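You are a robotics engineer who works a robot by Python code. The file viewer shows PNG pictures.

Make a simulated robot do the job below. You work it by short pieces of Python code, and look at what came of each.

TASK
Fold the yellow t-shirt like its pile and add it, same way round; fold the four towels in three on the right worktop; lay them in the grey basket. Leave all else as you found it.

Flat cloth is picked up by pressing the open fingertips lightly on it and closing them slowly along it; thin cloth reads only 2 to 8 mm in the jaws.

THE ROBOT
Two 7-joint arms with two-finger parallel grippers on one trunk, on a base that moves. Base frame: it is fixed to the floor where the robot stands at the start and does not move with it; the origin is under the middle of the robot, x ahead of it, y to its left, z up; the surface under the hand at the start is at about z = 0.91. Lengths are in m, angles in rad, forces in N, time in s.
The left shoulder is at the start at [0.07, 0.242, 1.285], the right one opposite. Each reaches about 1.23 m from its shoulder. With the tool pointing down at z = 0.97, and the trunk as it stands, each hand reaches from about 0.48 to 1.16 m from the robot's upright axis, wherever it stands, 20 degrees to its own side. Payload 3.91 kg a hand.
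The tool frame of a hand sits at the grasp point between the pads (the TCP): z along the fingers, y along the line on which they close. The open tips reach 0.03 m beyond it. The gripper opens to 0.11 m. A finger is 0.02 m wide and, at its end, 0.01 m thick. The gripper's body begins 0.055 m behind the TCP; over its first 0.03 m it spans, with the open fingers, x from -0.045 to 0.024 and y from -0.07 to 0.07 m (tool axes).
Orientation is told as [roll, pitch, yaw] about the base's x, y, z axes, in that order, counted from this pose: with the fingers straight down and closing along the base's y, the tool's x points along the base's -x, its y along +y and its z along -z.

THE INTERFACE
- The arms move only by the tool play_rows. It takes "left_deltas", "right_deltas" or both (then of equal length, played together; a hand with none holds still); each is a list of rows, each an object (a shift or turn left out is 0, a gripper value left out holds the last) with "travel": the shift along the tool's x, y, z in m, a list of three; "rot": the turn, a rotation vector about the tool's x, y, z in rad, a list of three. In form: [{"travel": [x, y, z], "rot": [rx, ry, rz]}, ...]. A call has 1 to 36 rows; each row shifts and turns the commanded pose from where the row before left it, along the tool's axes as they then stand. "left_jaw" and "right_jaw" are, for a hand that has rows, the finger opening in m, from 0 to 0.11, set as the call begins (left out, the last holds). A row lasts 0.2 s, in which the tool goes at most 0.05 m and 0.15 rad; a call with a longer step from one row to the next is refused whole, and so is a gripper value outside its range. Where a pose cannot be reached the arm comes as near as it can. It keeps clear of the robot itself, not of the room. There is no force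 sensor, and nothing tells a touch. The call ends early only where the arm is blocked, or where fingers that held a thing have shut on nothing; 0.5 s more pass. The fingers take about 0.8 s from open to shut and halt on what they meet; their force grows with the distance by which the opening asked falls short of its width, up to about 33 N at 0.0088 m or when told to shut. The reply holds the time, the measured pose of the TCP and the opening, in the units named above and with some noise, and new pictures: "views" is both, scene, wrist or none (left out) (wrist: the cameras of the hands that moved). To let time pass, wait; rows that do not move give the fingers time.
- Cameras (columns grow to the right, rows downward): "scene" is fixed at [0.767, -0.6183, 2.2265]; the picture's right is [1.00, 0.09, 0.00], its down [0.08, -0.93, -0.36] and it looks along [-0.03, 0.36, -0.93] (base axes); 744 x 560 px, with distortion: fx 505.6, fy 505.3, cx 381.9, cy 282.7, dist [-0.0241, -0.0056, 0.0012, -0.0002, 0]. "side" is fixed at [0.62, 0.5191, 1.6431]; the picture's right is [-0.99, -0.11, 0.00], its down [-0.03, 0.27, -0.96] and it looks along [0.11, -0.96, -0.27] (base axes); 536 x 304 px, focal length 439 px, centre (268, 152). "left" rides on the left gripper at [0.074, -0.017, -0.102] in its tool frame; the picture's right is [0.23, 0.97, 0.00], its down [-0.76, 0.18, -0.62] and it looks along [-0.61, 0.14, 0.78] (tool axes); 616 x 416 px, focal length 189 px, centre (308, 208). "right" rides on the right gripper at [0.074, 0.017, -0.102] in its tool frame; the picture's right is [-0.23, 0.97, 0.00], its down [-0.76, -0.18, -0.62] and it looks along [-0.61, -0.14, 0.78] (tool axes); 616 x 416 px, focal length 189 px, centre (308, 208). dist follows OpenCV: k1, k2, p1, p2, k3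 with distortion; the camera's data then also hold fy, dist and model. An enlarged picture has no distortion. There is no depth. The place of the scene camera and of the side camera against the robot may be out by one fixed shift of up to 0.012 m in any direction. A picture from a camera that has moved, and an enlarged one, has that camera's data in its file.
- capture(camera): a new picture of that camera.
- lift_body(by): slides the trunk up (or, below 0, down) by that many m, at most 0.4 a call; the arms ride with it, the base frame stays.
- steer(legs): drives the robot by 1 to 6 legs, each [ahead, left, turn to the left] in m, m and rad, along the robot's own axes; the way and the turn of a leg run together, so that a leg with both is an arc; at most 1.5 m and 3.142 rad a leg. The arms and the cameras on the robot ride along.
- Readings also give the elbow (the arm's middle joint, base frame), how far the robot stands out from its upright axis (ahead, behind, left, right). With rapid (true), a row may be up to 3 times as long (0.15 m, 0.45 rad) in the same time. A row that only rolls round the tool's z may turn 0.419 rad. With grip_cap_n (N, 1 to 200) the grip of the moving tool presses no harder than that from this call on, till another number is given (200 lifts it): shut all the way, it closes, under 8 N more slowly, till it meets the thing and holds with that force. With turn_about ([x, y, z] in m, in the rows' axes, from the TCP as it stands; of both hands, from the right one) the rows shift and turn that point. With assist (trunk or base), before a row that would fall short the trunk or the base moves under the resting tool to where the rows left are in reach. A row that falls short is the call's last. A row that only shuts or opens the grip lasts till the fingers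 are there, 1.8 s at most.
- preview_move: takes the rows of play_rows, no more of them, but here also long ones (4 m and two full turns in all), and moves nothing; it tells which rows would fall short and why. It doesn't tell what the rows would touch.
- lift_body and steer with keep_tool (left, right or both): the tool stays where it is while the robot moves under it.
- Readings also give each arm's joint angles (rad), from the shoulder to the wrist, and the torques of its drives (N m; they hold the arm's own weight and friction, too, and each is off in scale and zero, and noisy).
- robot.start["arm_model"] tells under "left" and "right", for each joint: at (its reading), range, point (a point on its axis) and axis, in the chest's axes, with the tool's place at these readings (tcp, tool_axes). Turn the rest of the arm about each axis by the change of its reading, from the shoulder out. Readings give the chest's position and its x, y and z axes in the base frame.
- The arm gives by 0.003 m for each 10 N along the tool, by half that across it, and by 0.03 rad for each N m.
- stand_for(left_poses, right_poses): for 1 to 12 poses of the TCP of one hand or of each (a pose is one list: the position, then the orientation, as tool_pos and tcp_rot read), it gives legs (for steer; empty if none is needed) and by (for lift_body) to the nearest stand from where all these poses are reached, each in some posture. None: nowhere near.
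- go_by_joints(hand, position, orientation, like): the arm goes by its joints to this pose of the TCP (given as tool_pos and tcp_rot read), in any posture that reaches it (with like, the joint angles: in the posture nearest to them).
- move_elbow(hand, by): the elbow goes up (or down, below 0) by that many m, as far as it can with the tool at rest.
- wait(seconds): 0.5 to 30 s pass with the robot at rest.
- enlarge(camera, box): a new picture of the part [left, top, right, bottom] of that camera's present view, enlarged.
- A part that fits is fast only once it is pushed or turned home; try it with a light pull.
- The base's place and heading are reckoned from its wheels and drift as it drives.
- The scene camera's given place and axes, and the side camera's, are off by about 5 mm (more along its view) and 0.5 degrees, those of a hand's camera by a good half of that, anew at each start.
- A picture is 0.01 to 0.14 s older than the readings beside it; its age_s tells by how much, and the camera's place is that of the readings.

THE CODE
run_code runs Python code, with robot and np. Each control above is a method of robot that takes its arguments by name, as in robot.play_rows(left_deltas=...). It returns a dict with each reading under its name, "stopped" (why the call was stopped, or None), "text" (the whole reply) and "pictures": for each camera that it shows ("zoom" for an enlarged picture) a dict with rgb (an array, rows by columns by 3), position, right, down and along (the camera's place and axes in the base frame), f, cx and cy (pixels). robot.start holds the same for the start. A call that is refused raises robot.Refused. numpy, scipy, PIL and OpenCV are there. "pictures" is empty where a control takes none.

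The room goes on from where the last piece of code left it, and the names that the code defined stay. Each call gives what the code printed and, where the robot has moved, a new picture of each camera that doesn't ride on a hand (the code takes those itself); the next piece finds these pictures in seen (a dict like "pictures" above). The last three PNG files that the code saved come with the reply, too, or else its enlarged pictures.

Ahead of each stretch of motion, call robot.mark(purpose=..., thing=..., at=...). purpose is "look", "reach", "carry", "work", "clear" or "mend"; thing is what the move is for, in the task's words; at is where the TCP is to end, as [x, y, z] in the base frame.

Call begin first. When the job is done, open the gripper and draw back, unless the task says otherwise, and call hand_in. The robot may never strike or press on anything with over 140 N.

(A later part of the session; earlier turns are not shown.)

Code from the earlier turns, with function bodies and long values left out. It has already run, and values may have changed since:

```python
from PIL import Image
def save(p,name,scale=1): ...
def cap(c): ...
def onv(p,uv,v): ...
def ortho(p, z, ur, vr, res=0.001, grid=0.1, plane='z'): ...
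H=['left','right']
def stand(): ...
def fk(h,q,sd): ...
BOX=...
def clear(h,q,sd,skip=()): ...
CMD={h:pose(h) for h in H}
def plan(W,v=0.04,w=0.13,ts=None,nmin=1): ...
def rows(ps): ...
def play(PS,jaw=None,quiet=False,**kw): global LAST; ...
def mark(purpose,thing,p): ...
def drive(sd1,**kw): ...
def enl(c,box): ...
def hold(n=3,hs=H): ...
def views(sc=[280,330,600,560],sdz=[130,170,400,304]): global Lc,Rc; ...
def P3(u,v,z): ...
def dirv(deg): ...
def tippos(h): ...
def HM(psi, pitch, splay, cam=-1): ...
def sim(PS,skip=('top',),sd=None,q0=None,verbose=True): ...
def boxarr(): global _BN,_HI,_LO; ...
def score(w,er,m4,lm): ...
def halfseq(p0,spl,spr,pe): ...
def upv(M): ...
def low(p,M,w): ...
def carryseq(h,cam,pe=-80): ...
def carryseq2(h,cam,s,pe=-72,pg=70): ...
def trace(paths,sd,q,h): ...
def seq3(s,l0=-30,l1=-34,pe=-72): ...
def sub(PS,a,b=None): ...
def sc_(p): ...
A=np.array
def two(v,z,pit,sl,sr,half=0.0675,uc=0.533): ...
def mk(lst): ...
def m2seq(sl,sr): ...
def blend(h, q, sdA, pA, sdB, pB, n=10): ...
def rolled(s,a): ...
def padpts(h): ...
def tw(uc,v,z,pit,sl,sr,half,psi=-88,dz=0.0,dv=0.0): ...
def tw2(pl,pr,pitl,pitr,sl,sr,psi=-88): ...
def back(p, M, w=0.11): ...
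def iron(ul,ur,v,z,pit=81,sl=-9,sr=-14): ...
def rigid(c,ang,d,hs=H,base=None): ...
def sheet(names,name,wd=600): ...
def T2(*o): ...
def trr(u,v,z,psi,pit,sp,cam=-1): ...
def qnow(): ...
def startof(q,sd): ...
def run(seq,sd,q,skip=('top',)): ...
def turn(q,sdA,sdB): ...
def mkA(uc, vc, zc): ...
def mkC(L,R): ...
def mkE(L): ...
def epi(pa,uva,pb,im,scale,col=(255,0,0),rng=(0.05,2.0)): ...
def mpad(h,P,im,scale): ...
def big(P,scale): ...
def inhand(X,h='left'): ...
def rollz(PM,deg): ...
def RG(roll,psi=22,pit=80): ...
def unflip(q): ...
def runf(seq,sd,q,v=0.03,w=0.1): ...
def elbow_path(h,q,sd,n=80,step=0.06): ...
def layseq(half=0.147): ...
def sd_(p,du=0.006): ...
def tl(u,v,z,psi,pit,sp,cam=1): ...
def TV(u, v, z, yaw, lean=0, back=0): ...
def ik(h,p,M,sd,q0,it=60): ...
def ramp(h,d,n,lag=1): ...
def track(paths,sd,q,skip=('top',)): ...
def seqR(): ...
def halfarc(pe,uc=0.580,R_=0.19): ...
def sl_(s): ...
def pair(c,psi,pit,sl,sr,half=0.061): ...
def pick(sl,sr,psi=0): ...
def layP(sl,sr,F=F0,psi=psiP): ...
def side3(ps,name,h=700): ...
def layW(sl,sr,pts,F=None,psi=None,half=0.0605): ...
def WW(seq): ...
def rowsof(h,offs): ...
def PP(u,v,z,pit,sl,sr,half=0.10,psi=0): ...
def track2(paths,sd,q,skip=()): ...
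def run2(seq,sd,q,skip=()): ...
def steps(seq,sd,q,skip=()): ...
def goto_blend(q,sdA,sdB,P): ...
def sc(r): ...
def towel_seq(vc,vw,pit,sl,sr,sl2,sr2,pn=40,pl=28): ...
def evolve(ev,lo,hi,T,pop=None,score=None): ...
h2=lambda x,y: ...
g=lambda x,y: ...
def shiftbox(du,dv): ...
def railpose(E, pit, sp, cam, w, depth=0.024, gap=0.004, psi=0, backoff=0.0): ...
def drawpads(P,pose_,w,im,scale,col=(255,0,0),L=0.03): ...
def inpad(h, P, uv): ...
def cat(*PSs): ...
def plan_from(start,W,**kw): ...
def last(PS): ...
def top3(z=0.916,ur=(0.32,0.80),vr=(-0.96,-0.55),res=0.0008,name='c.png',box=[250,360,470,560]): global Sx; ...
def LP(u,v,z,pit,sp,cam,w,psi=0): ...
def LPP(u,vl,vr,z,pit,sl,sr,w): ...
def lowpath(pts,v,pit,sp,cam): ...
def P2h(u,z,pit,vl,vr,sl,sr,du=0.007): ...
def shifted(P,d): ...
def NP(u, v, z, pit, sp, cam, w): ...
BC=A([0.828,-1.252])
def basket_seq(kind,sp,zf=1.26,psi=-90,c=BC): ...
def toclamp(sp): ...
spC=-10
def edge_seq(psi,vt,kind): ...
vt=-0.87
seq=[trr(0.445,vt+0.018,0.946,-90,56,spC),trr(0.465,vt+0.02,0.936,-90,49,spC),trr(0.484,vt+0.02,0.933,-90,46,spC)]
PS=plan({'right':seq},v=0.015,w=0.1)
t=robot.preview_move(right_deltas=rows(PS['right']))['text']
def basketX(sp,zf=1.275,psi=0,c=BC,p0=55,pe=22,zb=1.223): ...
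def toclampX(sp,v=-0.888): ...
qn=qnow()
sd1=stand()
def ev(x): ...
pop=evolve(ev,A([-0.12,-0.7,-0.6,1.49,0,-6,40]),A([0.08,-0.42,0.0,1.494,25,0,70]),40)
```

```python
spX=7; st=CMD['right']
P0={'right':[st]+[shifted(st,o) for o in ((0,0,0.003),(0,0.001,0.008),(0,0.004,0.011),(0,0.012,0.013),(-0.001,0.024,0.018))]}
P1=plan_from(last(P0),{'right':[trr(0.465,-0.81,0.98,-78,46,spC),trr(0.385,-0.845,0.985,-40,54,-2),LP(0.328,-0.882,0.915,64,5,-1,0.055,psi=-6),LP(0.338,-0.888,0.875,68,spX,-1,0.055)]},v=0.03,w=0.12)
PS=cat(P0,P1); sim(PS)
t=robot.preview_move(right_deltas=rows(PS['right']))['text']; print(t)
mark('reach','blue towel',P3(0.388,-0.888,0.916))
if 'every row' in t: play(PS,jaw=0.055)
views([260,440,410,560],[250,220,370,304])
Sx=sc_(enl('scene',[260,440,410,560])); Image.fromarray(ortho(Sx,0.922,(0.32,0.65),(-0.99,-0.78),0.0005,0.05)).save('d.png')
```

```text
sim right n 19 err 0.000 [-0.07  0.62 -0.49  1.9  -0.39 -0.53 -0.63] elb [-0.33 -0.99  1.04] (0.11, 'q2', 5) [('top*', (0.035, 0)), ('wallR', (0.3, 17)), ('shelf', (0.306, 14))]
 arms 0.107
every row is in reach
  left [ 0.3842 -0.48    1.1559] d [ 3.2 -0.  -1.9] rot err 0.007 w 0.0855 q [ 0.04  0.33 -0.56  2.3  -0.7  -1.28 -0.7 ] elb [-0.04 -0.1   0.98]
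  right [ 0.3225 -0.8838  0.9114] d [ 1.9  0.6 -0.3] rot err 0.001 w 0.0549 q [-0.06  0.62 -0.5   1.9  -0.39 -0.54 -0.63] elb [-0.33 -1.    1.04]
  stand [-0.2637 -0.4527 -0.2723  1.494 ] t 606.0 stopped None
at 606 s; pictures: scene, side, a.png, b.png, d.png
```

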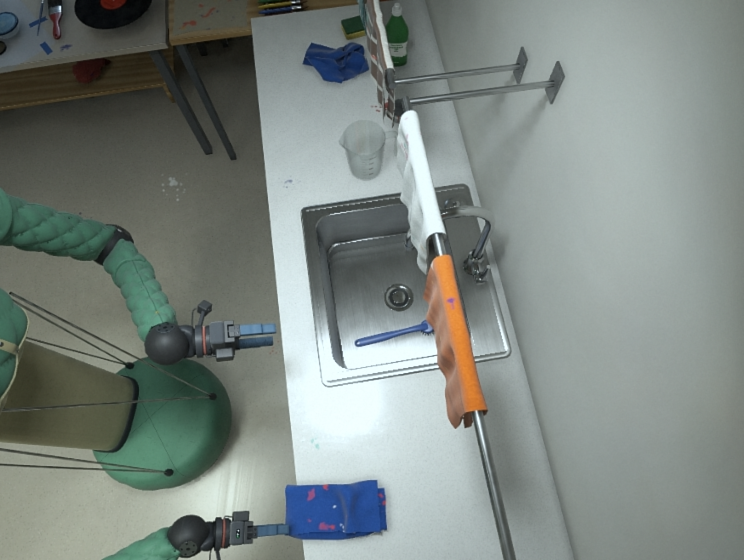

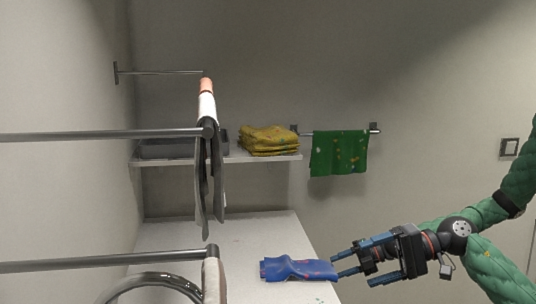

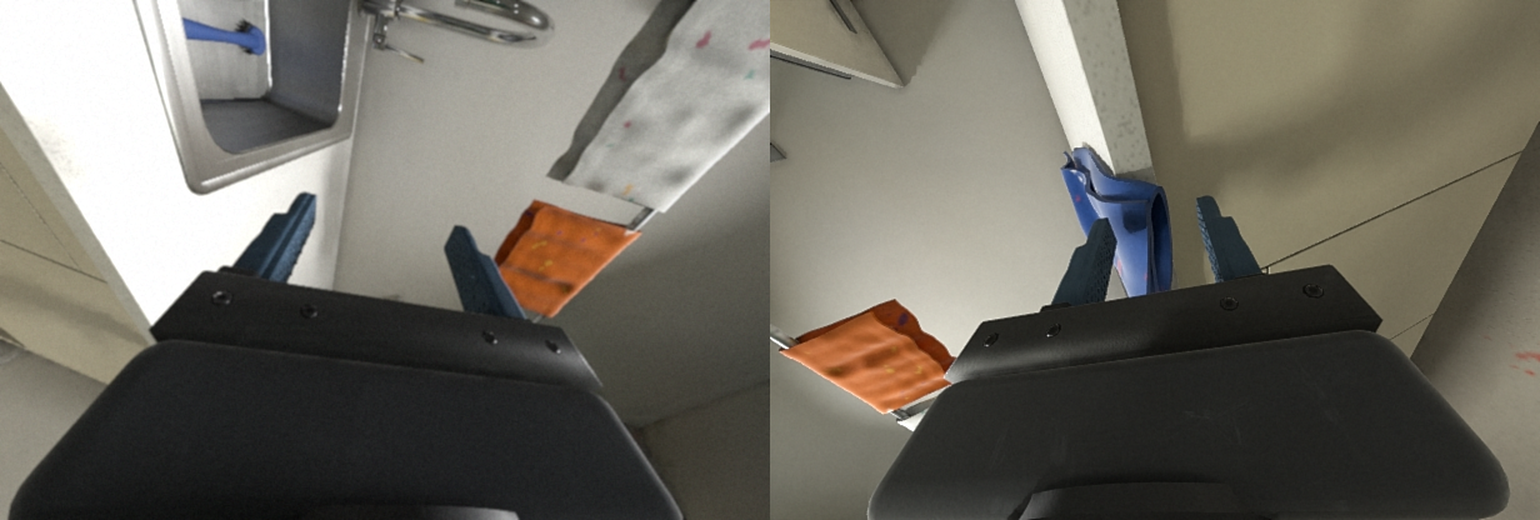

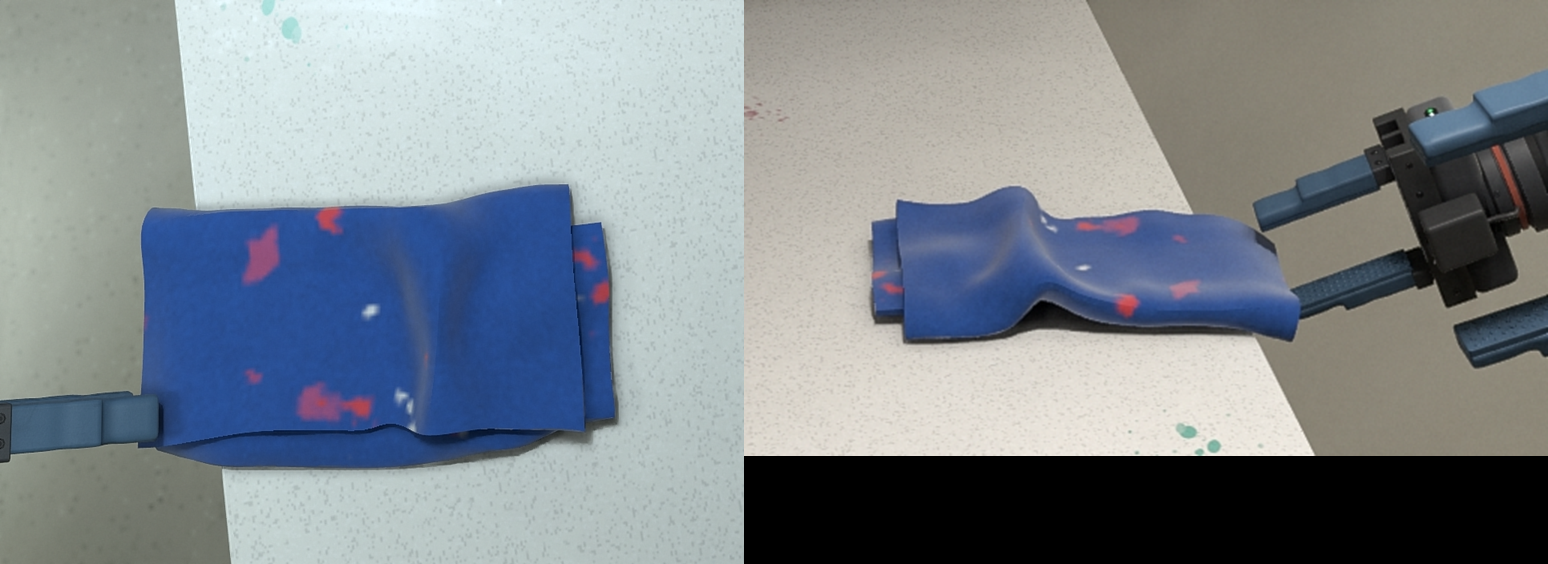

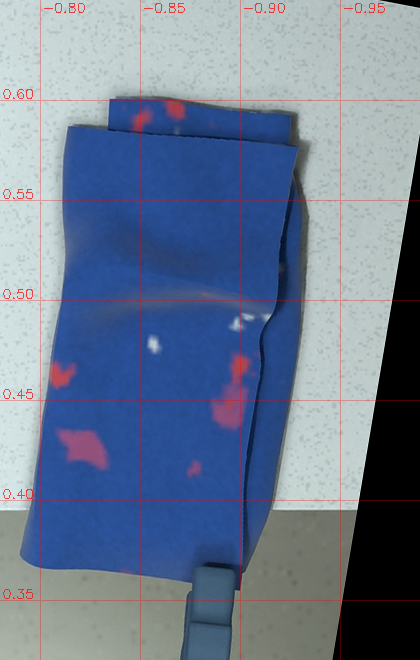

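```python
ZR=enl('right',[220,105,400,245]); im=big(ZR,2).copy()
tgt=LP(0.384,-0.850,0.880,68,spX,-1,0.055,psi=-8); drawpads(ZR,tgt,0.055,im,2); Image.fromarray(im).save('a.png')
Sd=sd_(enl('side',[315,250,355,290])); save(Sd,'b.png',1.5)
```

```text
at 606 s; pictures: a.png, b.png
```

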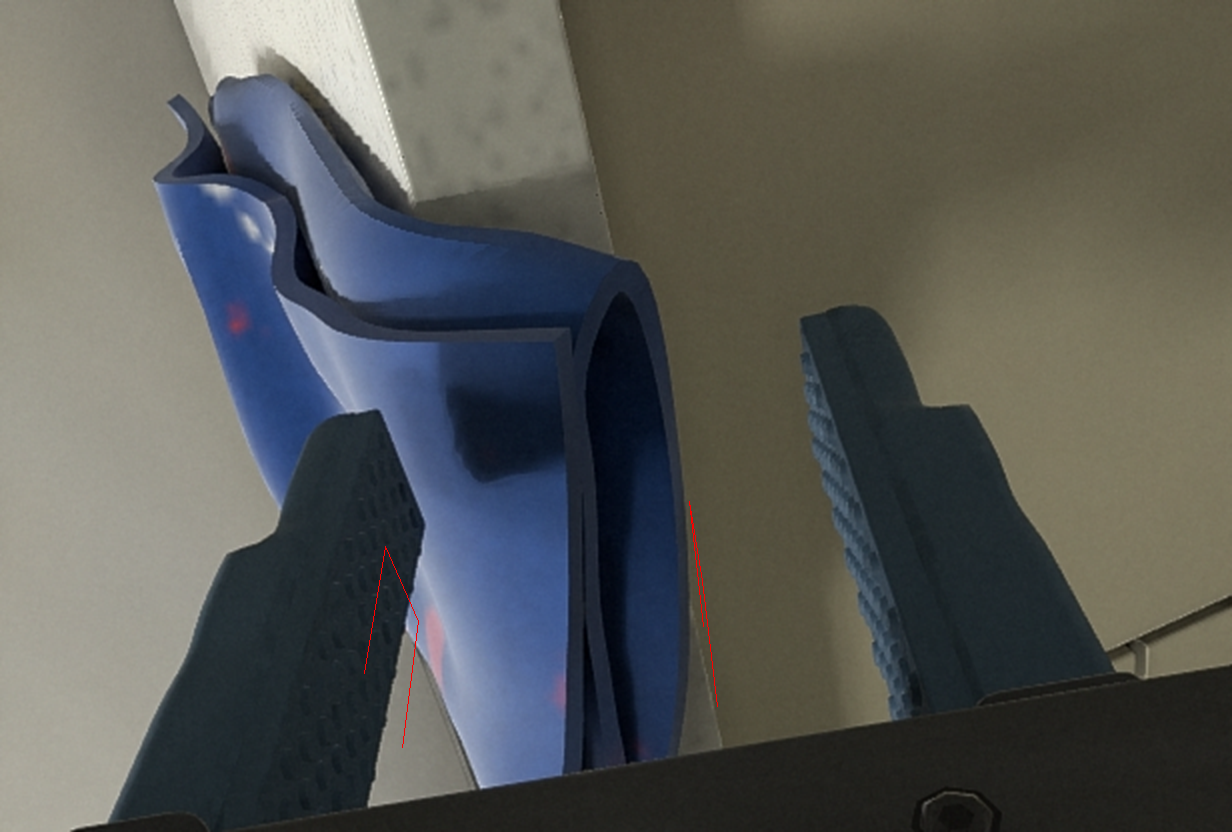

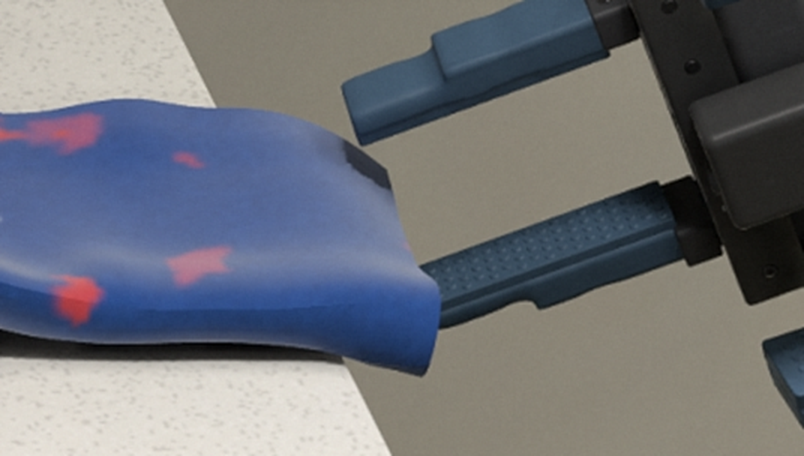

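```python
for nm,uv in (('bottom',(672,400)),('bottom',(683,520)),('bottom',(688,650)),('mid',(590,600)),('top',(575,600)),('top',(575,750))):
    print(nm,[onv(ZR,h2(*uv),v).round(3) for v in (-0.87,-0.85,-0.83)])
print('top corner',T2((ZR,h2(556,340)),(Sd,A([388,170])/1.5)))
```

```text
bottom [array([ 0.402, -0.87 ,  0.873]), array([ 0.451, -0.85 ,  0.856]), array([ 0.5  , -0.83 ,  0.839])]
bottom [array([ 0.356, -0.87 ,  0.891]), array([ 0.394, -0.85 ,  0.878]), array([ 0.431, -0.83 ,  0.866])]
bottom [array([ 0.324, -0.87 ,  0.904]), array([ 0.353, -0.85 ,  0.895]), array([ 0.382, -0.83 ,  0.887])]
mid [array([ 0.345, -0.87 ,  0.91 ]), array([ 0.379, -0.85 ,  0.903]), array([ 0.413, -0.83 ,  0.896])]
top [array([ 0.346, -0.87 ,  0.912]), array([ 0.381, -0.85 ,  0.905]), array([ 0.415, -0.83 ,  0.898])]
top [array([ 0.315, -0.87 ,  0.922]), array([ 0.341, -0.85 ,  0.919]), array([ 0.368, -0.83 ,  0.915])]
top corner (array([ 0.347, -0.902,  0.901]), array([0.0042, 0.0042]))
at 606 s; pictures: none, as the robot has not moved
```

```python
vg=-0.849; w=0.075
PS=plan({'right':[LP(0.352,-0.862,0.872,68,spX,-1,w-0.008,psi=-4),LP(0.374,vg,0.871,68,spX,-1,w,psi=-7),LP(0.383,vg,0.876,68,spX,-1,w,psi=-7),LP(0.382,vg,0.897,68,spX,-1,w,psi=-7)]},v=0.016); sim(PS)
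play(PS,jaw=w,quiet=True)
Ra=enl('right',[220,105,400,245])
play({'right':ramp('right',(-0.012,0.0015,-0.013),5,1)},jaw=0.0,grip_cap_n=25,quiet=True)
play(hold(1,['right']))
Rb=enl('right',[220,105,400,245]); Image.fromarray(np.hstack([big(Ra,1.25),big(Rb,1.25)])).save('a.png')
save(sc_(enl('scene',[260,440,410,560])),'b.png',1); print(tippos('right'))
```

```text
sim right n 8 err 0.000 [ 0.01  0.48 -0.5   1.9  -0.44 -0.72 -0.67] elb [-0.28 -0.94  1.01] (0.61, 'q4', 8) [('top*', (0.073, 6)), ('wallR', (0.313, 0)), ('shelf', (0.33, 0))]
 arms 0.268
  left [ 0.3843 -0.4797  1.1558] d [ 3.2  0.3 -2. ] rot err 0.007 w 0.0855 q [ 0.04  0.33 -0.56  2.3  -0.7  -1.28 -0.7 ] elb [-0.04 -0.1   0.98]
  right [ 0.3585 -0.8424  0.9297] d [ 1.5 -0.2 -0.2] rot err 0.007 w 0.0081 q [-0.01  0.48 -0.5   1.9  -0.46 -0.7  -0.65] elb [-0.3  -0.94  1.01]
  stand [-0.2636 -0.4527 -0.2723  1.494 ] t 612.6 stopped None
[ 0.3839 -0.8492  0.9188]
at 613 s; pictures: scene, side, a.png, b.png
```

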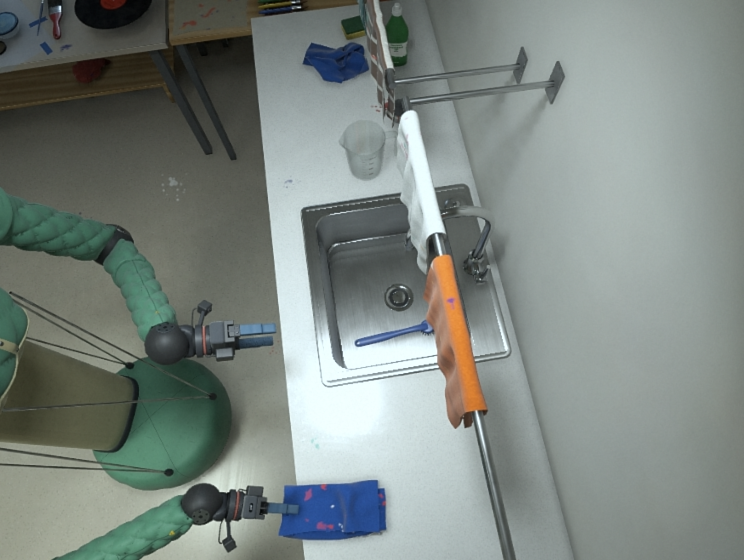

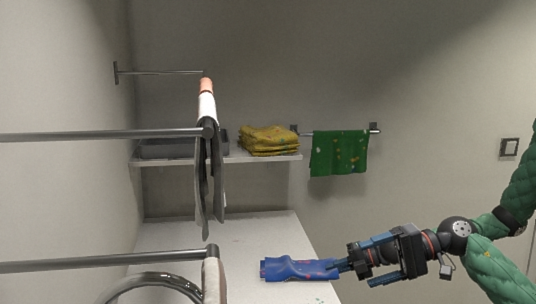

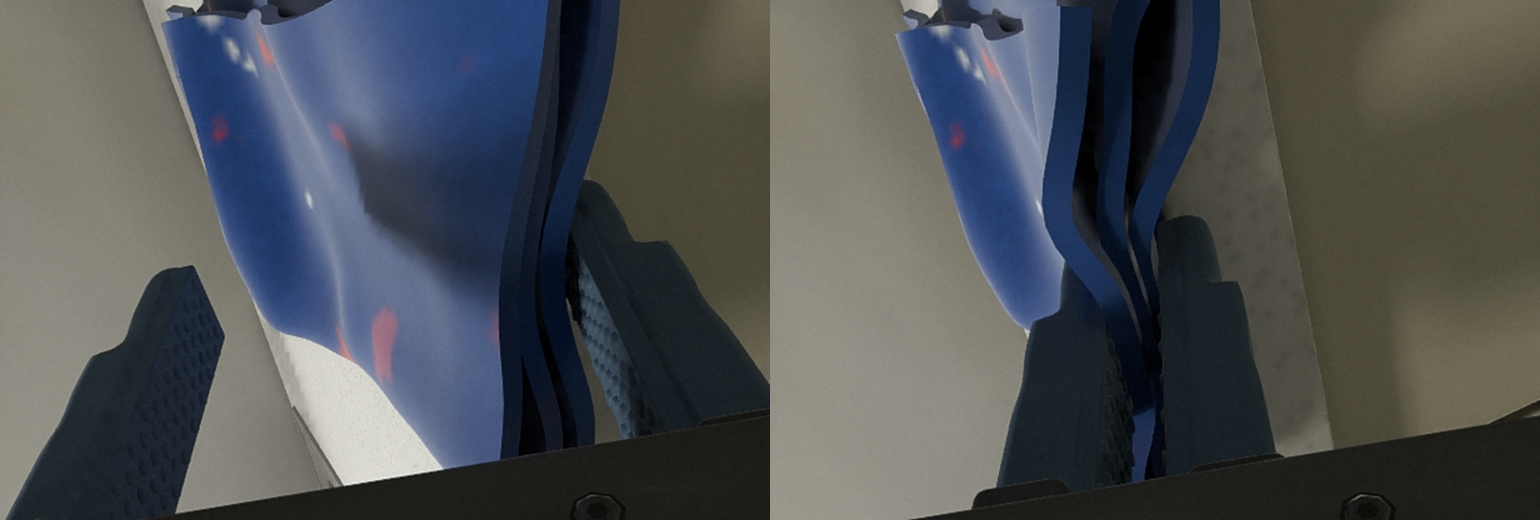

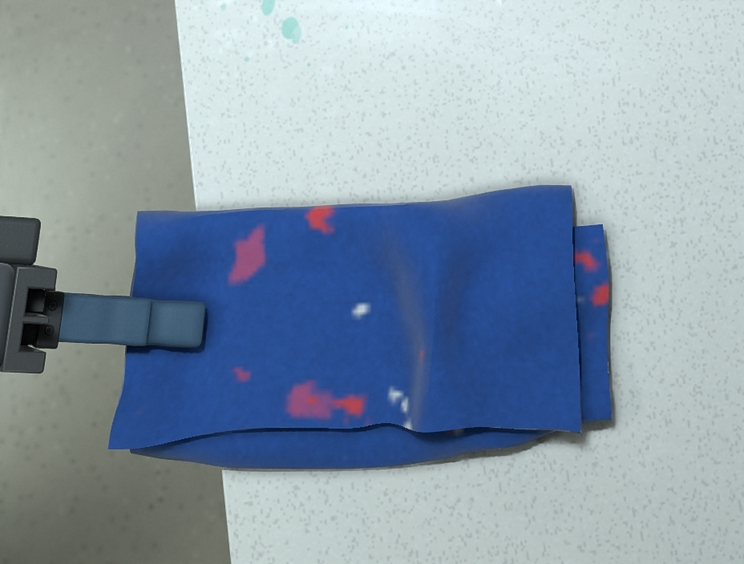

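```python
mark('carry','blue towel',P3(0.735,-1.252,1.275))
PS=plan({'right':[trr(0.405,-0.852,0.975,-7,63,spX),trr(0.455,-0.858,1.06,-7,56,spX),trr(0.505,-0.866,1.135,-7,53,spX),trr(0.52,-0.875,1.20,-7,53,spX)]},v=0.03,w=0.1); sim(PS)
play(PS)
views([260,440,410,560],[230,150,350,280])
```

```text
sim right n 13 err 0.000 [ 0.55  0.51 -0.53  1.98  0.2  -1.38 -1.  ] elb [-0.05 -1.02  1.1 ] (0.51, 'q4', 6) [('top*', (0.087, 0)), ('pile', (0.169, 13)), ('shelf', (0.182, 11))]
 arms 0.225
  left [ 0.3841 -0.4798  1.1559] d [ 3.1  0.2 -1.9] rot err 0.007 w 0.0855 q [ 0.03  0.33 -0.56  2.3  -0.7  -1.28 -0.7 ] elb [-0.04 -0.1   0.98]
  right [ 0.4981 -0.8695  1.2176] d [ 1.3 -1.  -0.3] rot err 0.004 w 0.0079 q [ 0.55  0.5  -0.53  1.98  0.19 -1.39 -1.  ] elb [-0.06 -1.02  1.1 ]
  stand [-0.2637 -0.4527 -0.2723  1.4947] t 615.6 stopped None
at 616 s; pictures: scene, side, a.png, b.png
```

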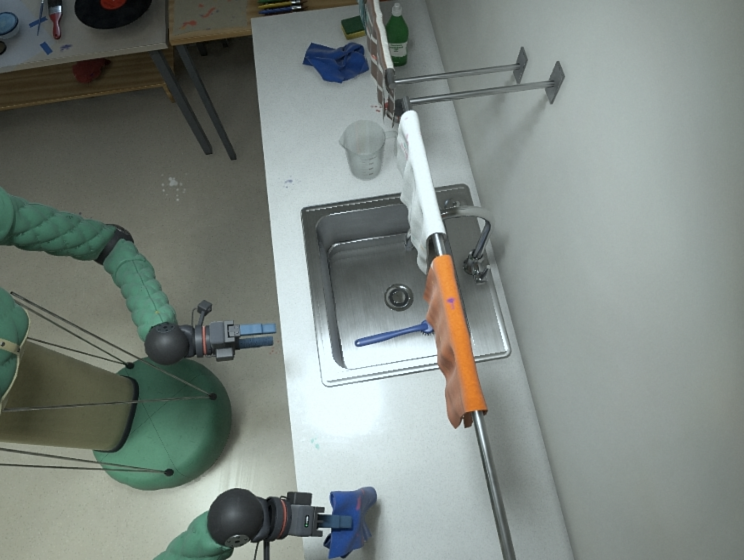

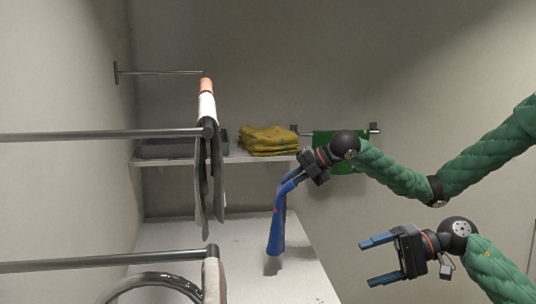

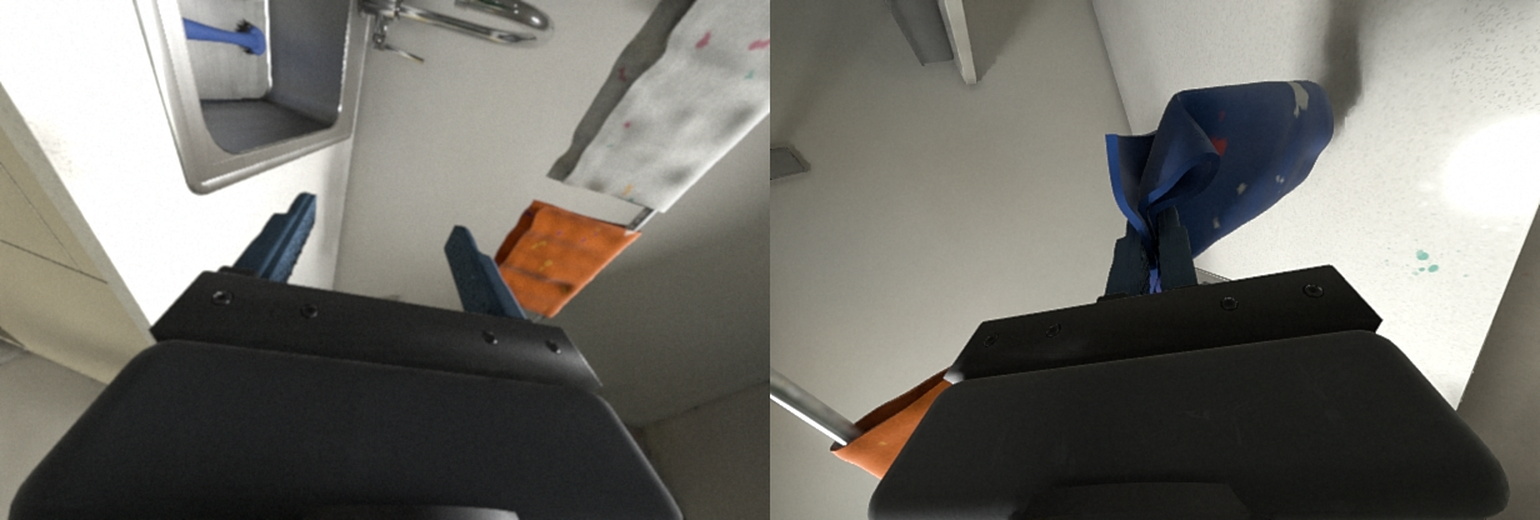

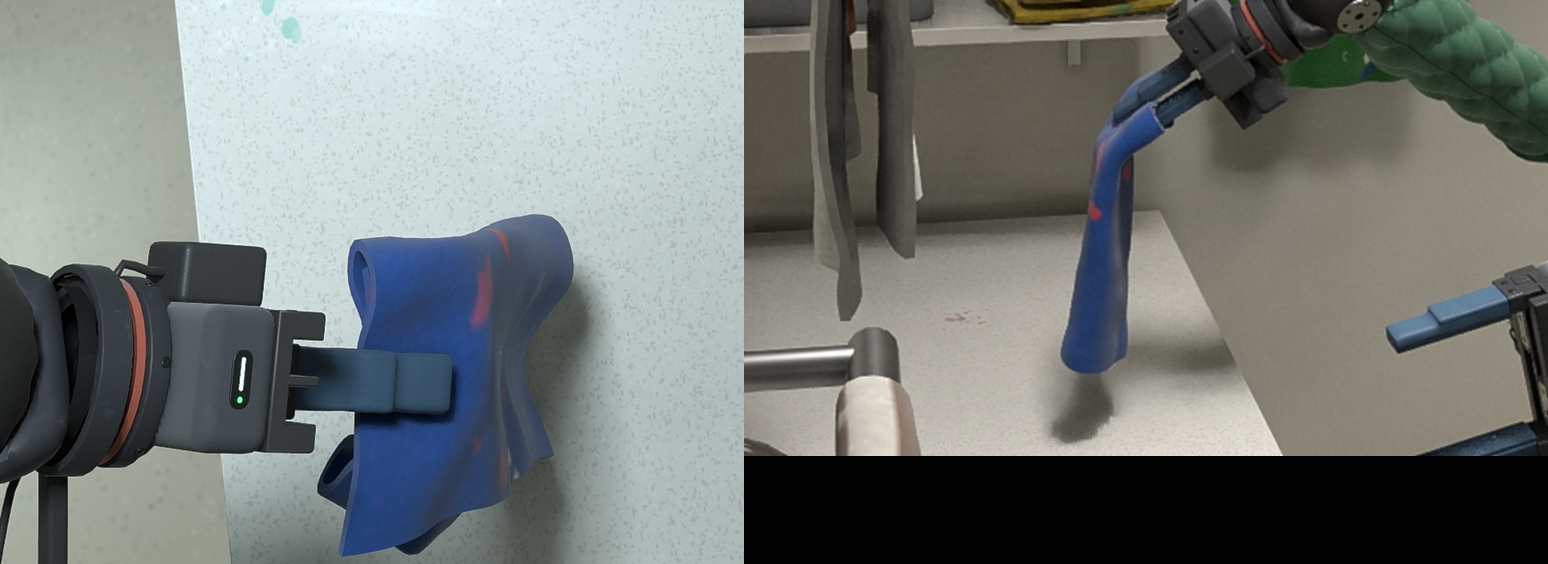

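```python
Sd=sd_(enl('side',[230,150,350,280])); print('bottom',onv(Sd,A([1085-744,372])/1.5,-0.82))
sdB=A([-0.07,-0.46,-0.27,1.494])
liftX=[trr(0.50,-0.93,1.33,-9,53,spX),trr(0.47,-1.02,1.49,-12,55,spX),trr(0.45,-1.13,1.56,-15,56,spX)]
PS=plan({'right':liftX},v=0.045,w=0.1); q=sim(PS)
print({h:fk(h,q[h],sdB)[0].round(3) for h in H})
bs=basketX(spX,psi=-4,p0=54)
steps([('s%d'%i,{'right':[b]}) for i,b in enumerate(bs[1:])],sdB,q)
for h in H: print(h,sorted(clear(h,q[h],sdB,('top',)).items(),key=lambda x:x[1])[:3])
```

```text
bottom [ 0.5607 -0.82    0.9906]
 sim right n 13 err 0.000 [ 0.94  0.73 -0.2   1.9   0.59 -1.69 -1.22] elb [-0.01 -1.14  1.28] (0.3, 'q6', 10) [('grail', (0.11, 13)), ('green', (0.129, 13)), ('pile', (0.154, 3))]
 arms 0.276
{'left': array([ 0.578, -0.483,  1.156]), 'right': array([ 0.622, -1.126,  1.576])}
s0     ((0.07, 'r wallR s9 1'), 0.0, (0.43, 'r q6 0'), (0.24, 'r q4 1')) (array([ 1.11,  0.66, -0.27,  1.46,  0.65, -1.47, -1.49]), array([ 0.25, -1.13,  1.33]))
s1     ((0.031, 'r wallR s9 1'), 0.0, (0.68, 'r q6 0'), (0.32, 'r q4 1')) (array([ 1.3 ,  0.47, -0.36,  0.9 ,  0.64, -1.17, -1.74]), array([ 0.34, -1.07,  1.39]))
s2     ((0.031, 'r wallR s9 0'), 0.0, (0.85, 'r q2 0'), (0.05, 'r q1 0')) (array([ 1.25,  0.47, -0.36,  0.91,  0.64, -1.13, -1.74]), array([ 0.34, -1.06,  1.37]))
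s3     ((0.028, 'r pile s21 0'), 0.0, (0.78, 'r q6 0'), (0.11, 'r q4 0')) (array([ 1.17,  0.52, -0.36,  1.02,  0.65, -1.22, -1.71]), array([ 0.31, -1.08,  1.34]))
s4     ((0.016, 'r pile s22 0'), 0.0, (0.6, 'r q6 0'), (0.18, 'r q6 0')) (array([ 1.05,  0.6 , -0.36,  1.19,  0.68, -1.41, -1.66]), array([ 0.26, -1.1 ,  1.3 ]))
s5     ((0.011, 'r pile s23 0'), 0.0, (0.46, 'r q6 0'), (0.14, 'r q6 0')) (array([ 0.97,  0.66, -0.37,  1.29,  0.71, -1.55, -1.64]), array([ 0.22, -1.12,  1.27]))
s6     ((0.011, 'r pile s23 0'), 0.0, (0.34, 'r q6 0'), (0.12, 'r q6 0')) (array([ 0.94,  0.68, -0.39,  1.31,  0.73, -1.66, -1.63]), array([ 0.21, -1.13,  1.27]))
left [('white', np.float64(0.2052474987716893)), ('orange', np.float64(0.20537894301004958)), ('tap', np.float64(0.2196899595435416))]
right [('green', np.float64(0.08771129128478172)), ('grail', np.float64(0.09299323496429135)), ('pile', np.float64(0.12616667539341042))]
at 618 s; pictures: 1086_zoom.png
```

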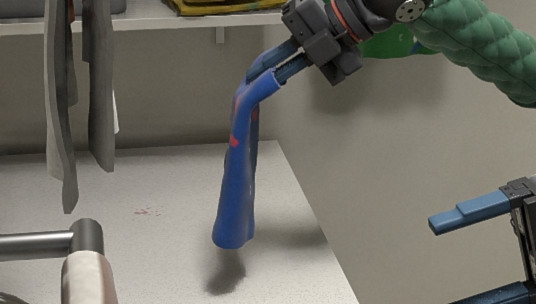

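```python
qn=qnow(); sd1=stand()
def liftXf(ps,pt): return [trr(0.50,-0.93,1.33,-7+0.5*ps,53+0.6*pt,spX),trr(0.47,-1.02,1.49,-7+ps,54+pt,spX),trr(0.47,-1.12,1.56,-7+ps,54+pt,spX)]
def ev(x):
    sd=x[:4]
    r1=run2([('l',{'right':liftXf(x[6],x[7])})],sd1,qn); q=r1[-1]
    r=run2([('b',{'right':basketX(spX,psi=x[4],p0=x[5])[1:]})],sd,q)[:-1]
    return (min(r[0],r1[0]),max(r[1],r1[1]),min(r[2],r1[2]),max(r[3],r1[3]))
bk=dict(BOX); BOX['wallR']=(BOX['wallR'][0],BOX['wallR'][1]+A([0,-0.015,0])); boxarr()
pop=evolve(ev,A([-0.2,-0.55,-0.45,1.494,-6,40,-15,-15]),A([0.05,-0.36,0.0,1.4941,0,65,15,15]),30)
for s,x,r in pop[:8]: print(round(s,4),x.round(2),r)
BOX.update(bk); boxarr()
```

```text
-0.0655 [-0.08 -0.42 -0.36  1.49 -5.64 63.75 12.21  8.81] ((0.028, 'r pile s2 10'), 0.0, (0.42, 'r q6 10'), (0.32, 'r q4 4'))
-0.0655 [-0.12 -0.42 -0.34  1.49 -6.   62.29 14.47 10.48] ((0.028, 'r pile s2 11'), 0.0, (0.44, 'r q4 2'), (0.38, 'r q4 5'))
-0.0655 [-0.1  -0.43 -0.35  1.49 -5.01 63.86 15.   14.78] ((0.028, 'r pile s2 10'), 0.0, (0.43, 'r q4 2'), (0.34, 'r q4 4'))
-0.0655 [-0.14 -0.47 -0.38  1.49 -5.2  64.79 15.    7.52] ((0.028, 'r pile s2 11'), 0.0, (0.45, 'r q4 2'), (0.4, 'r q4 5'))
-0.0655 [-0.14 -0.49 -0.4   1.49 -5.48 62.33 15.    3.17] ((0.028, 'r pile s2 11'), 0.0, (0.44, 'r q6 11'), (0.39, 'r q4 5'))
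-0.0655 [-0.14 -0.47 -0.28  1.49 -5.87 61.39  9.49  7.67] ((0.028, 'r pile s2 10'), 0.0, (0.41, 'r q6 10'), (0.34, 'r q4 4'))
-0.0655 [-0.1  -0.48 -0.45  1.49 -5.75 57.02 15.   -0.01] ((0.028, 'r pile s2 10'), 0.0, (0.42, 'r q6 10'), (0.39, 'r q4 5'))
-0.0655 [-0.14 -0.45 -0.32  1.49 -4.63 64.15 10.94 10.32] ((0.028, 'r pile s2 11'), 0.0, (0.44, 'r q4 3'), (0.34, 'r q4 5'))
at 618 s; pictures: none, as the robot has not moved
```

```python
sdB=A([-0.14,-0.45,-0.32,1.494])
lf=[trr(0.505,-0.93,1.33,0,60,spX),trr(0.50,-1.02,1.49,5,65,spX),trr(0.52,-1.13,1.56,5,65,spX)]
PS=plan({'right':lf},v=0.045,w=0.1); q=sim(PS)
print({h:fk(h,q[h],sdB)[0].round(3) for h in H})
bs=basketX(spX,psi=-4,p0=63)
steps([('s%d'%i,{'right':[b]}) for i,b in enumerate(bs[1:])],sdB,q)
for h in H: print(h,sorted(clear(h,q[h],sdB,('top',)).items(),key=lambda x:x[1])[:3])
```

```text
sim right n 13 err 0.000 [ 0.94  0.76 -0.24  1.75  0.88 -1.3  -1.47] elb [-0.02 -1.15  1.29] (0.46, 'q4', 4) [('grail', (0.107, 13)), ('green', (0.12, 13)), ('pile', (0.135, 4))]
 arms 0.276
{'left': array([ 0.506, -0.505,  1.156]), 'right': array([ 0.583, -1.161,  1.572])}
s0     ((0.072, 'r wallR s9 1'), 0.0, (0.75, 'r q6 0'), (0.25, 'r q4 1')) (array([ 1.18,  0.57, -0.4 ,  1.29,  0.63, -1.19, -1.48]), array([ 0.19, -1.11,  1.35]))
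s1     ((0.032, 'r wallR s9 1'), 0.0, (0.48, 'r q4 1'), (0.48, 'r q4 1')) (array([ 1.45,  0.32, -0.44,  0.51,  0.75, -0.82, -1.88]), array([ 0.3 , -1.01,  1.46]))
s2     ((0.031, 'r wallR s9 0'), 0.0, (0.48, 'r q4 0'), (0.05, 'r q1 0')) (array([ 1.41,  0.32, -0.44,  0.52,  0.75, -0.78, -1.89]), array([ 0.3 , -1.01,  1.44]))
s3     ((0.034, 'r wallR s9 0'), 0.0, (0.69, 'r q4 0'), (0.2, 'r q4 0')) (array([ 1.3 ,  0.39, -0.46,  0.72,  0.72, -0.91, -1.79]), array([ 0.27, -1.04,  1.39]))
s4     ((0.038, 'r wallR s9 0'), 0.0, (0.87, 'r q2 0'), (0.25, 'r q4 0')) (array([ 1.16,  0.49, -0.48,  0.97,  0.71, -1.13, -1.7 ]), array([ 0.22, -1.07,  1.33]))
s5     ((0.039, 'r wallR s9 0'), 0.0, (0.59, 'r q6 1'), (0.15, 'r q6 0')) (array([ 1.16,  0.53, -0.54,  0.99,  0.72, -1.42, -1.69]), array([ 0.21, -1.09,  1.33]))
s6     ((0.027, 'r pile s2 0'), 0.0, (0.46, 'r q6 0'), (0.12, 'r q6 0')) (array([ 1.14,  0.56, -0.57,  1.03,  0.74, -1.54, -1.68]), array([ 0.19, -1.09,  1.32]))
left [('white', np.float64(0.26809610001450696)), ('orange', np.float64(0.26843790163463127)), ('tap', np.float64(0.29331908977827975))]
right [('green', np.float64(0.0798795064357391)), ('grail', np.float64(0.08129226866809813)), ('wallR', np.float64(0.11134578027143507))]
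at 618 s; pictures: none, as the robot has not moved
```

```python
sdB=A([-0.125,-0.45,-0.32,1.494])
play(PS,quiet=True)
r=drive(sdB)
views([260,440,410,560],[120,60,330,190])
```

```text
left [ 0.5228 -0.5087  1.1556] d [0. 0. 0.] rot err 0.000 w 0.0855 q [ 0.03  0.34 -0.56  2.31 -0.7  -1.27 -0.69] elb [ 0.11 -0.11  0.98]
  right [ 0.6025 -1.1622  1.5711] d [0. 0. 0.] rot err 0.000 w 0.0079 q [ 0.94  0.76 -0.24  1.76  0.87 -1.31 -1.46] elb [ 0.08 -1.16  1.29]
  stand [-0.1201 -0.4508 -0.3173  1.495 ] t 624.3 stopped None
at 625 s; pictures: scene, side, a.png, b.png
```

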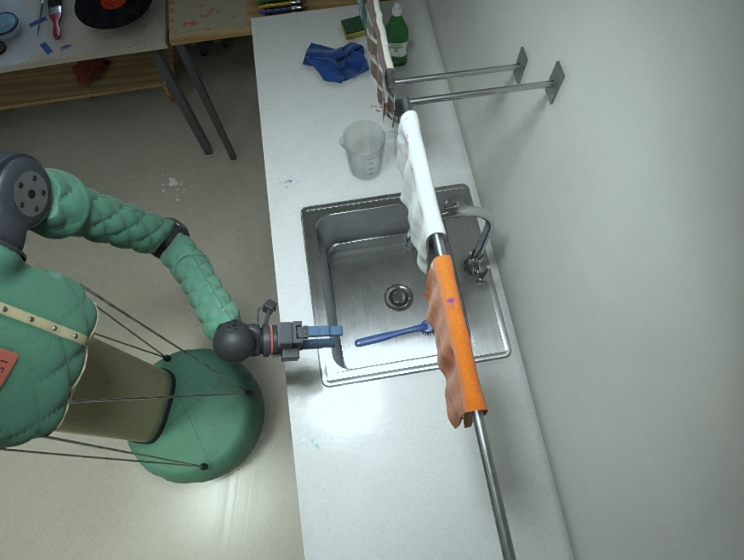

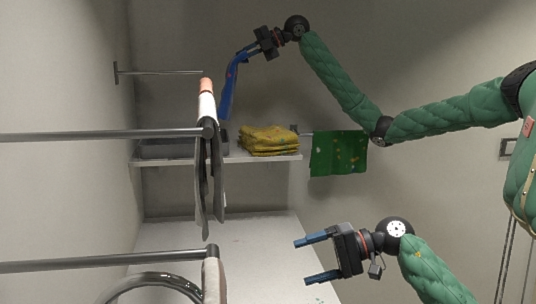

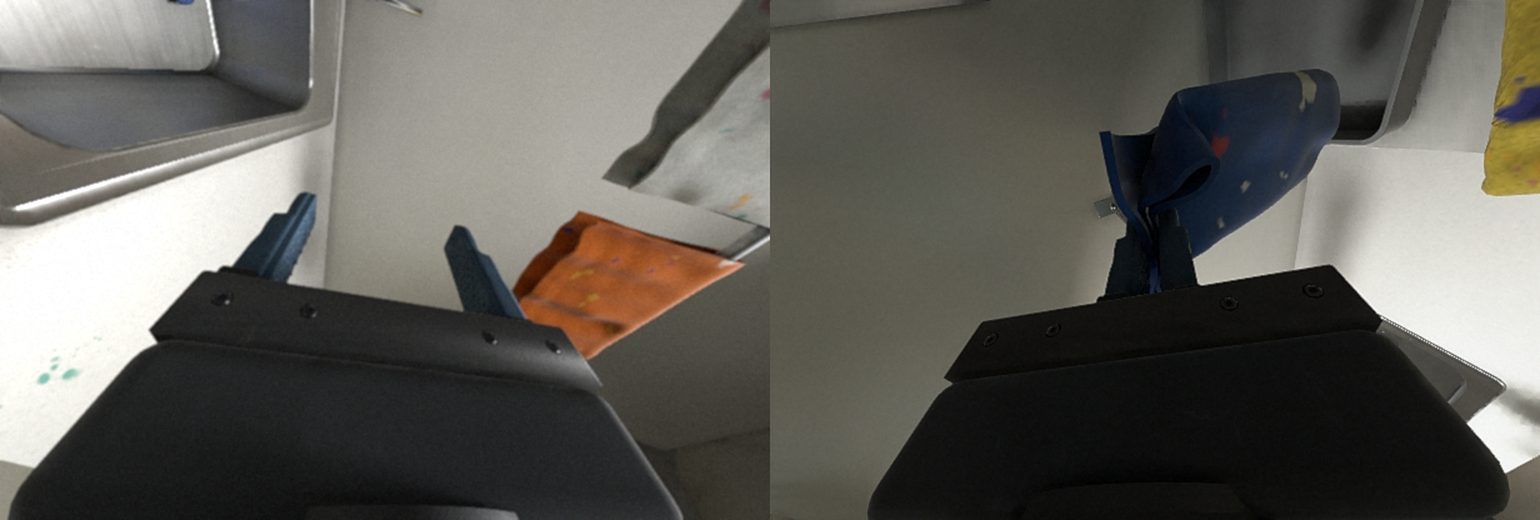

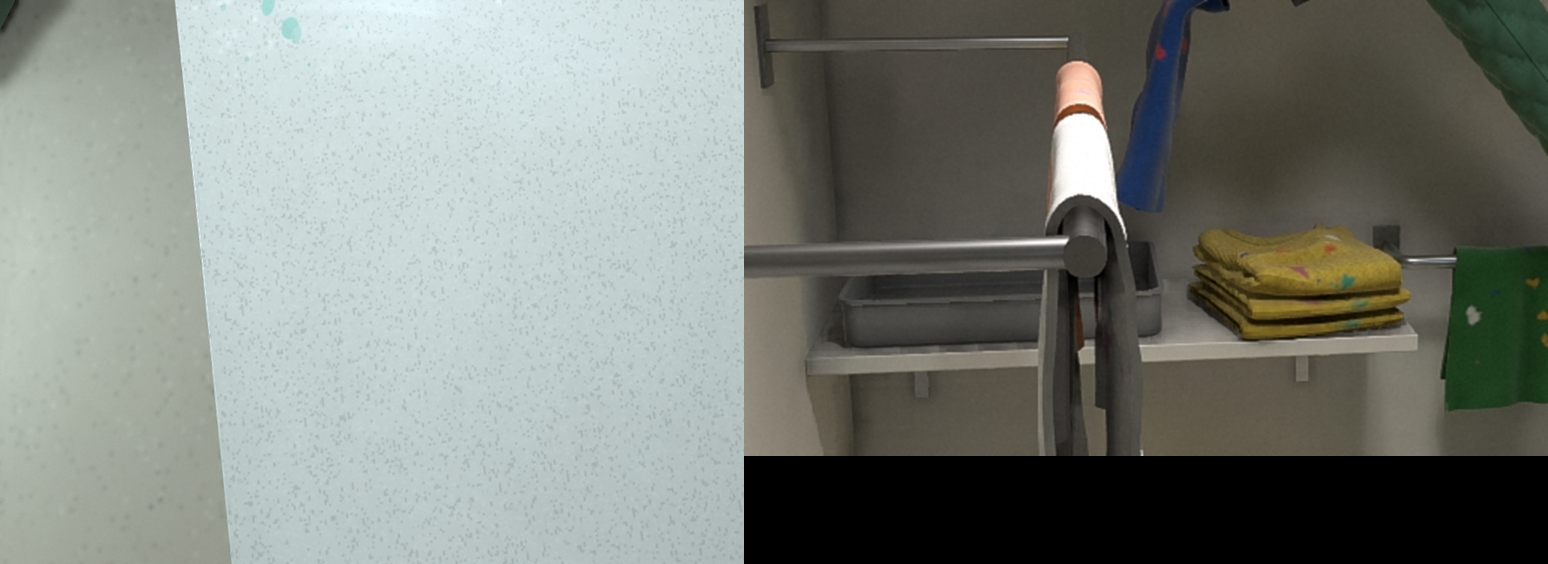

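```python
Rc=cap('right'); ZR=enl('right',[330,0,616,170])
ur=(0.55,1.05);vr=(-1.42,-1.05)
Sd=sd_(enl('side',[125,120,245,175]))
def gam(im,gm=0.6): return (255*(im/255.)**gm).astype('u1')
Image.fromarray(gam(np.hstack([ortho(Rc,1.27,ur,vr,0.0008,0.05),ortho(Rc,1.222,ur,vr,0.0008,0.05)]))).save('a.png')
Image.fromarray(gam(big(Sd,2))).save('b.png'); Image.fromarray(gam(big(ZR,1.5))).save('d.png')
```

```text
at 627 s; pictures: a.png, b.png, d.png
```

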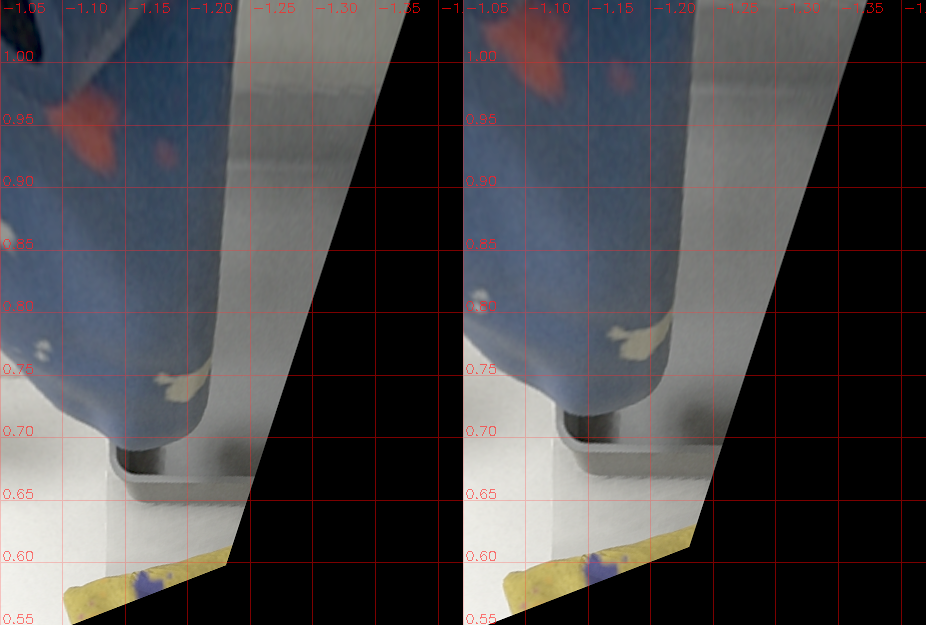

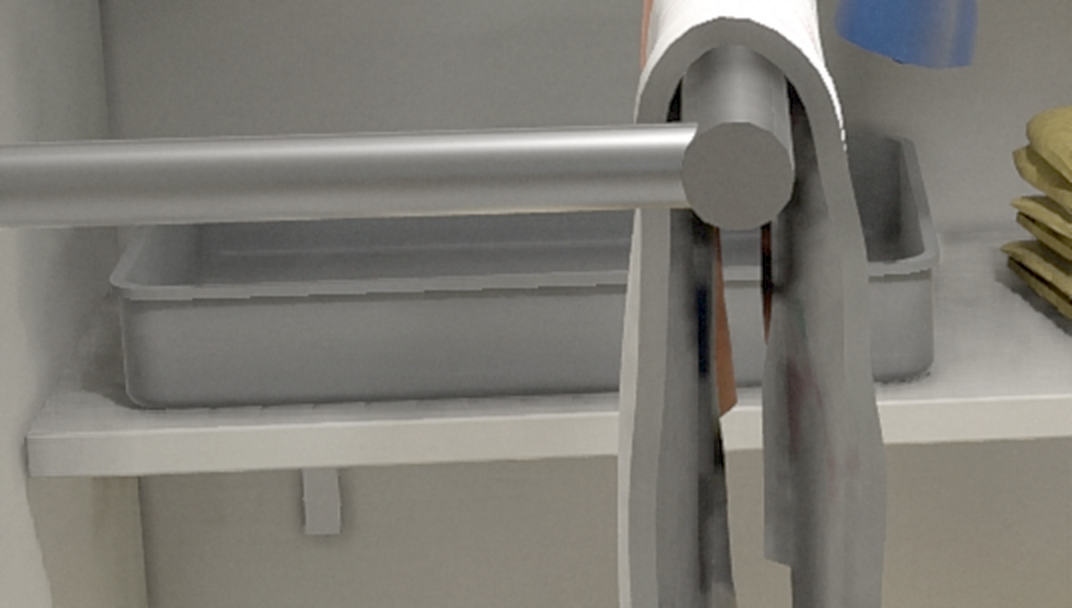

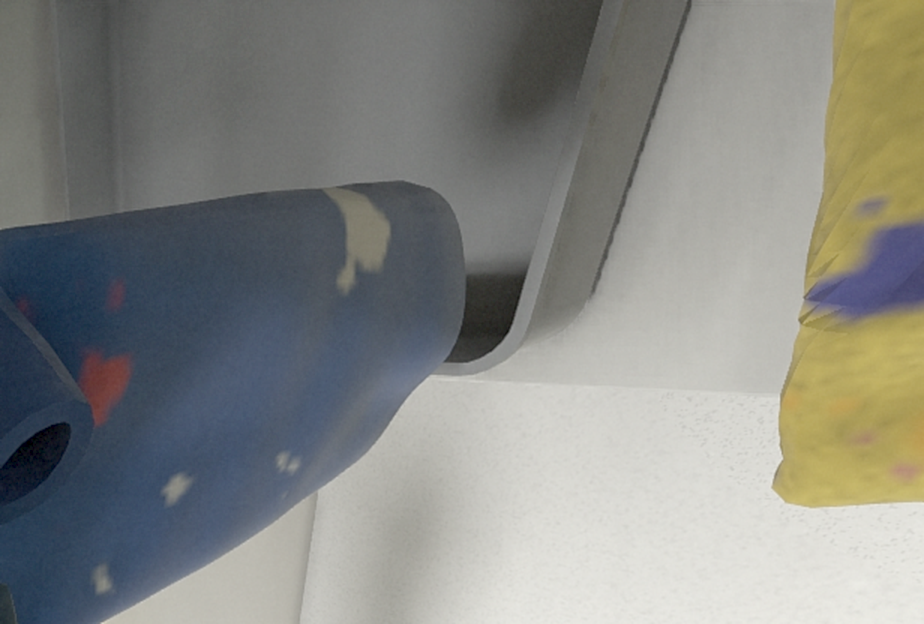

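```python
print('bottom',onv(Sd,h2(905,60),-1.13),tippos('right'))
BOX['basket']=(A([0.664,-1.365,1.22]),A([0.978,-1.137,1.272])); boxarr()
BC=A([0.821,-1.25]); psB=-3
def BX(u,z,pit,dv=0): return trr(u,BC[1]+dv+np.tan(np.radians(psB))*(u-BC[0]),z,psB,pit,spX)
PS=plan({'right':[trr(0.70,-1.225,1.553,0,64,spX),BX(0.80,1.54,62),BX(0.895,1.515,60)]},v=0.035,w=0.1); sim(PS)
t=robot.preview_move(right_deltas=rows(PS['right']))['text']; print(t)
if 'every row' in t: play(PS)
```

```text
bottom [ 0.6756 -1.13    1.3457] [ 0.6296 -1.1649  1.5585]
 sim right n 11 err 0.000 [ 1.34  0.43 -0.44  0.83  0.73 -1.02 -1.76] elb [ 0.28 -1.06  1.41] (0.71, 'q6', 0) [('wallR', (0.034, 11)), ('green', (0.076, 0)), ('grail', (0.081, 0))]
 arms 0.345
every row is in reach
  left [ 0.5217 -0.5089  1.1561] d [-1.1 -0.2  0.5] rot err 0.001 w 0.0855 q [ 0.03  0.33 -0.56  2.31 -0.7  -1.28 -0.69] elb [ 0.11 -0.11  0.98]
  right [ 0.869  -1.2488  1.5312] d [-0.4  0.1  1.3] rot err 0.008 w 0.0079 q [ 1.34  0.43 -0.44  0.85  0.72 -1.02 -1.75] elb [ 0.27 -1.06  1.41]
  stand [-0.1202 -0.4508 -0.3173  1.4951] t 630.0 stopped None
at 630 s; pictures: scene, side
```

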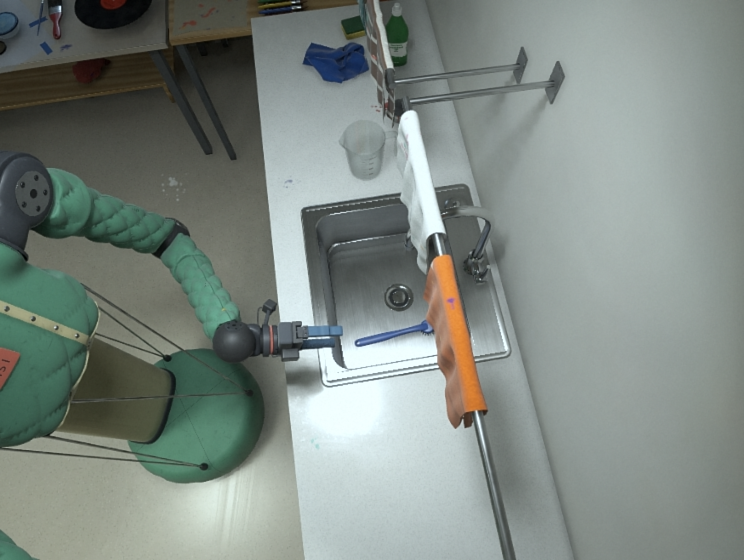

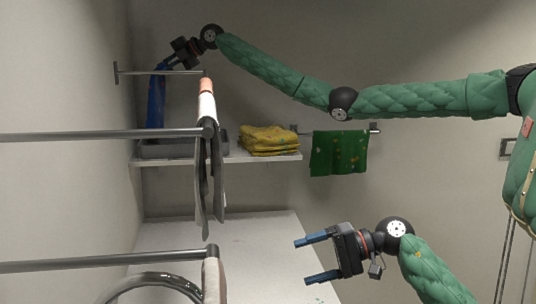

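```python
Rc=cap('right'); ZR=enl('right',[250,0,616,250]); Sd=sd_(enl('side',[115,60,245,175]))
ur=(0.62,1.05);vr=(-1.42,-1.08)
Image.fromarray(gam(np.hstack([ortho(Rc,1.27,ur,vr,0.0008,0.05),ortho(Rc,1.224,ur,vr,0.0008,0.05)]))).save('a.png')
Image.fromarray(gam(big(Sd,2))).save('b.png'); Image.fromarray(gam(big(ZR,1.5))).save('d.png')
```

```text
at 631 s; pictures: a.png, b.png, d.png
```

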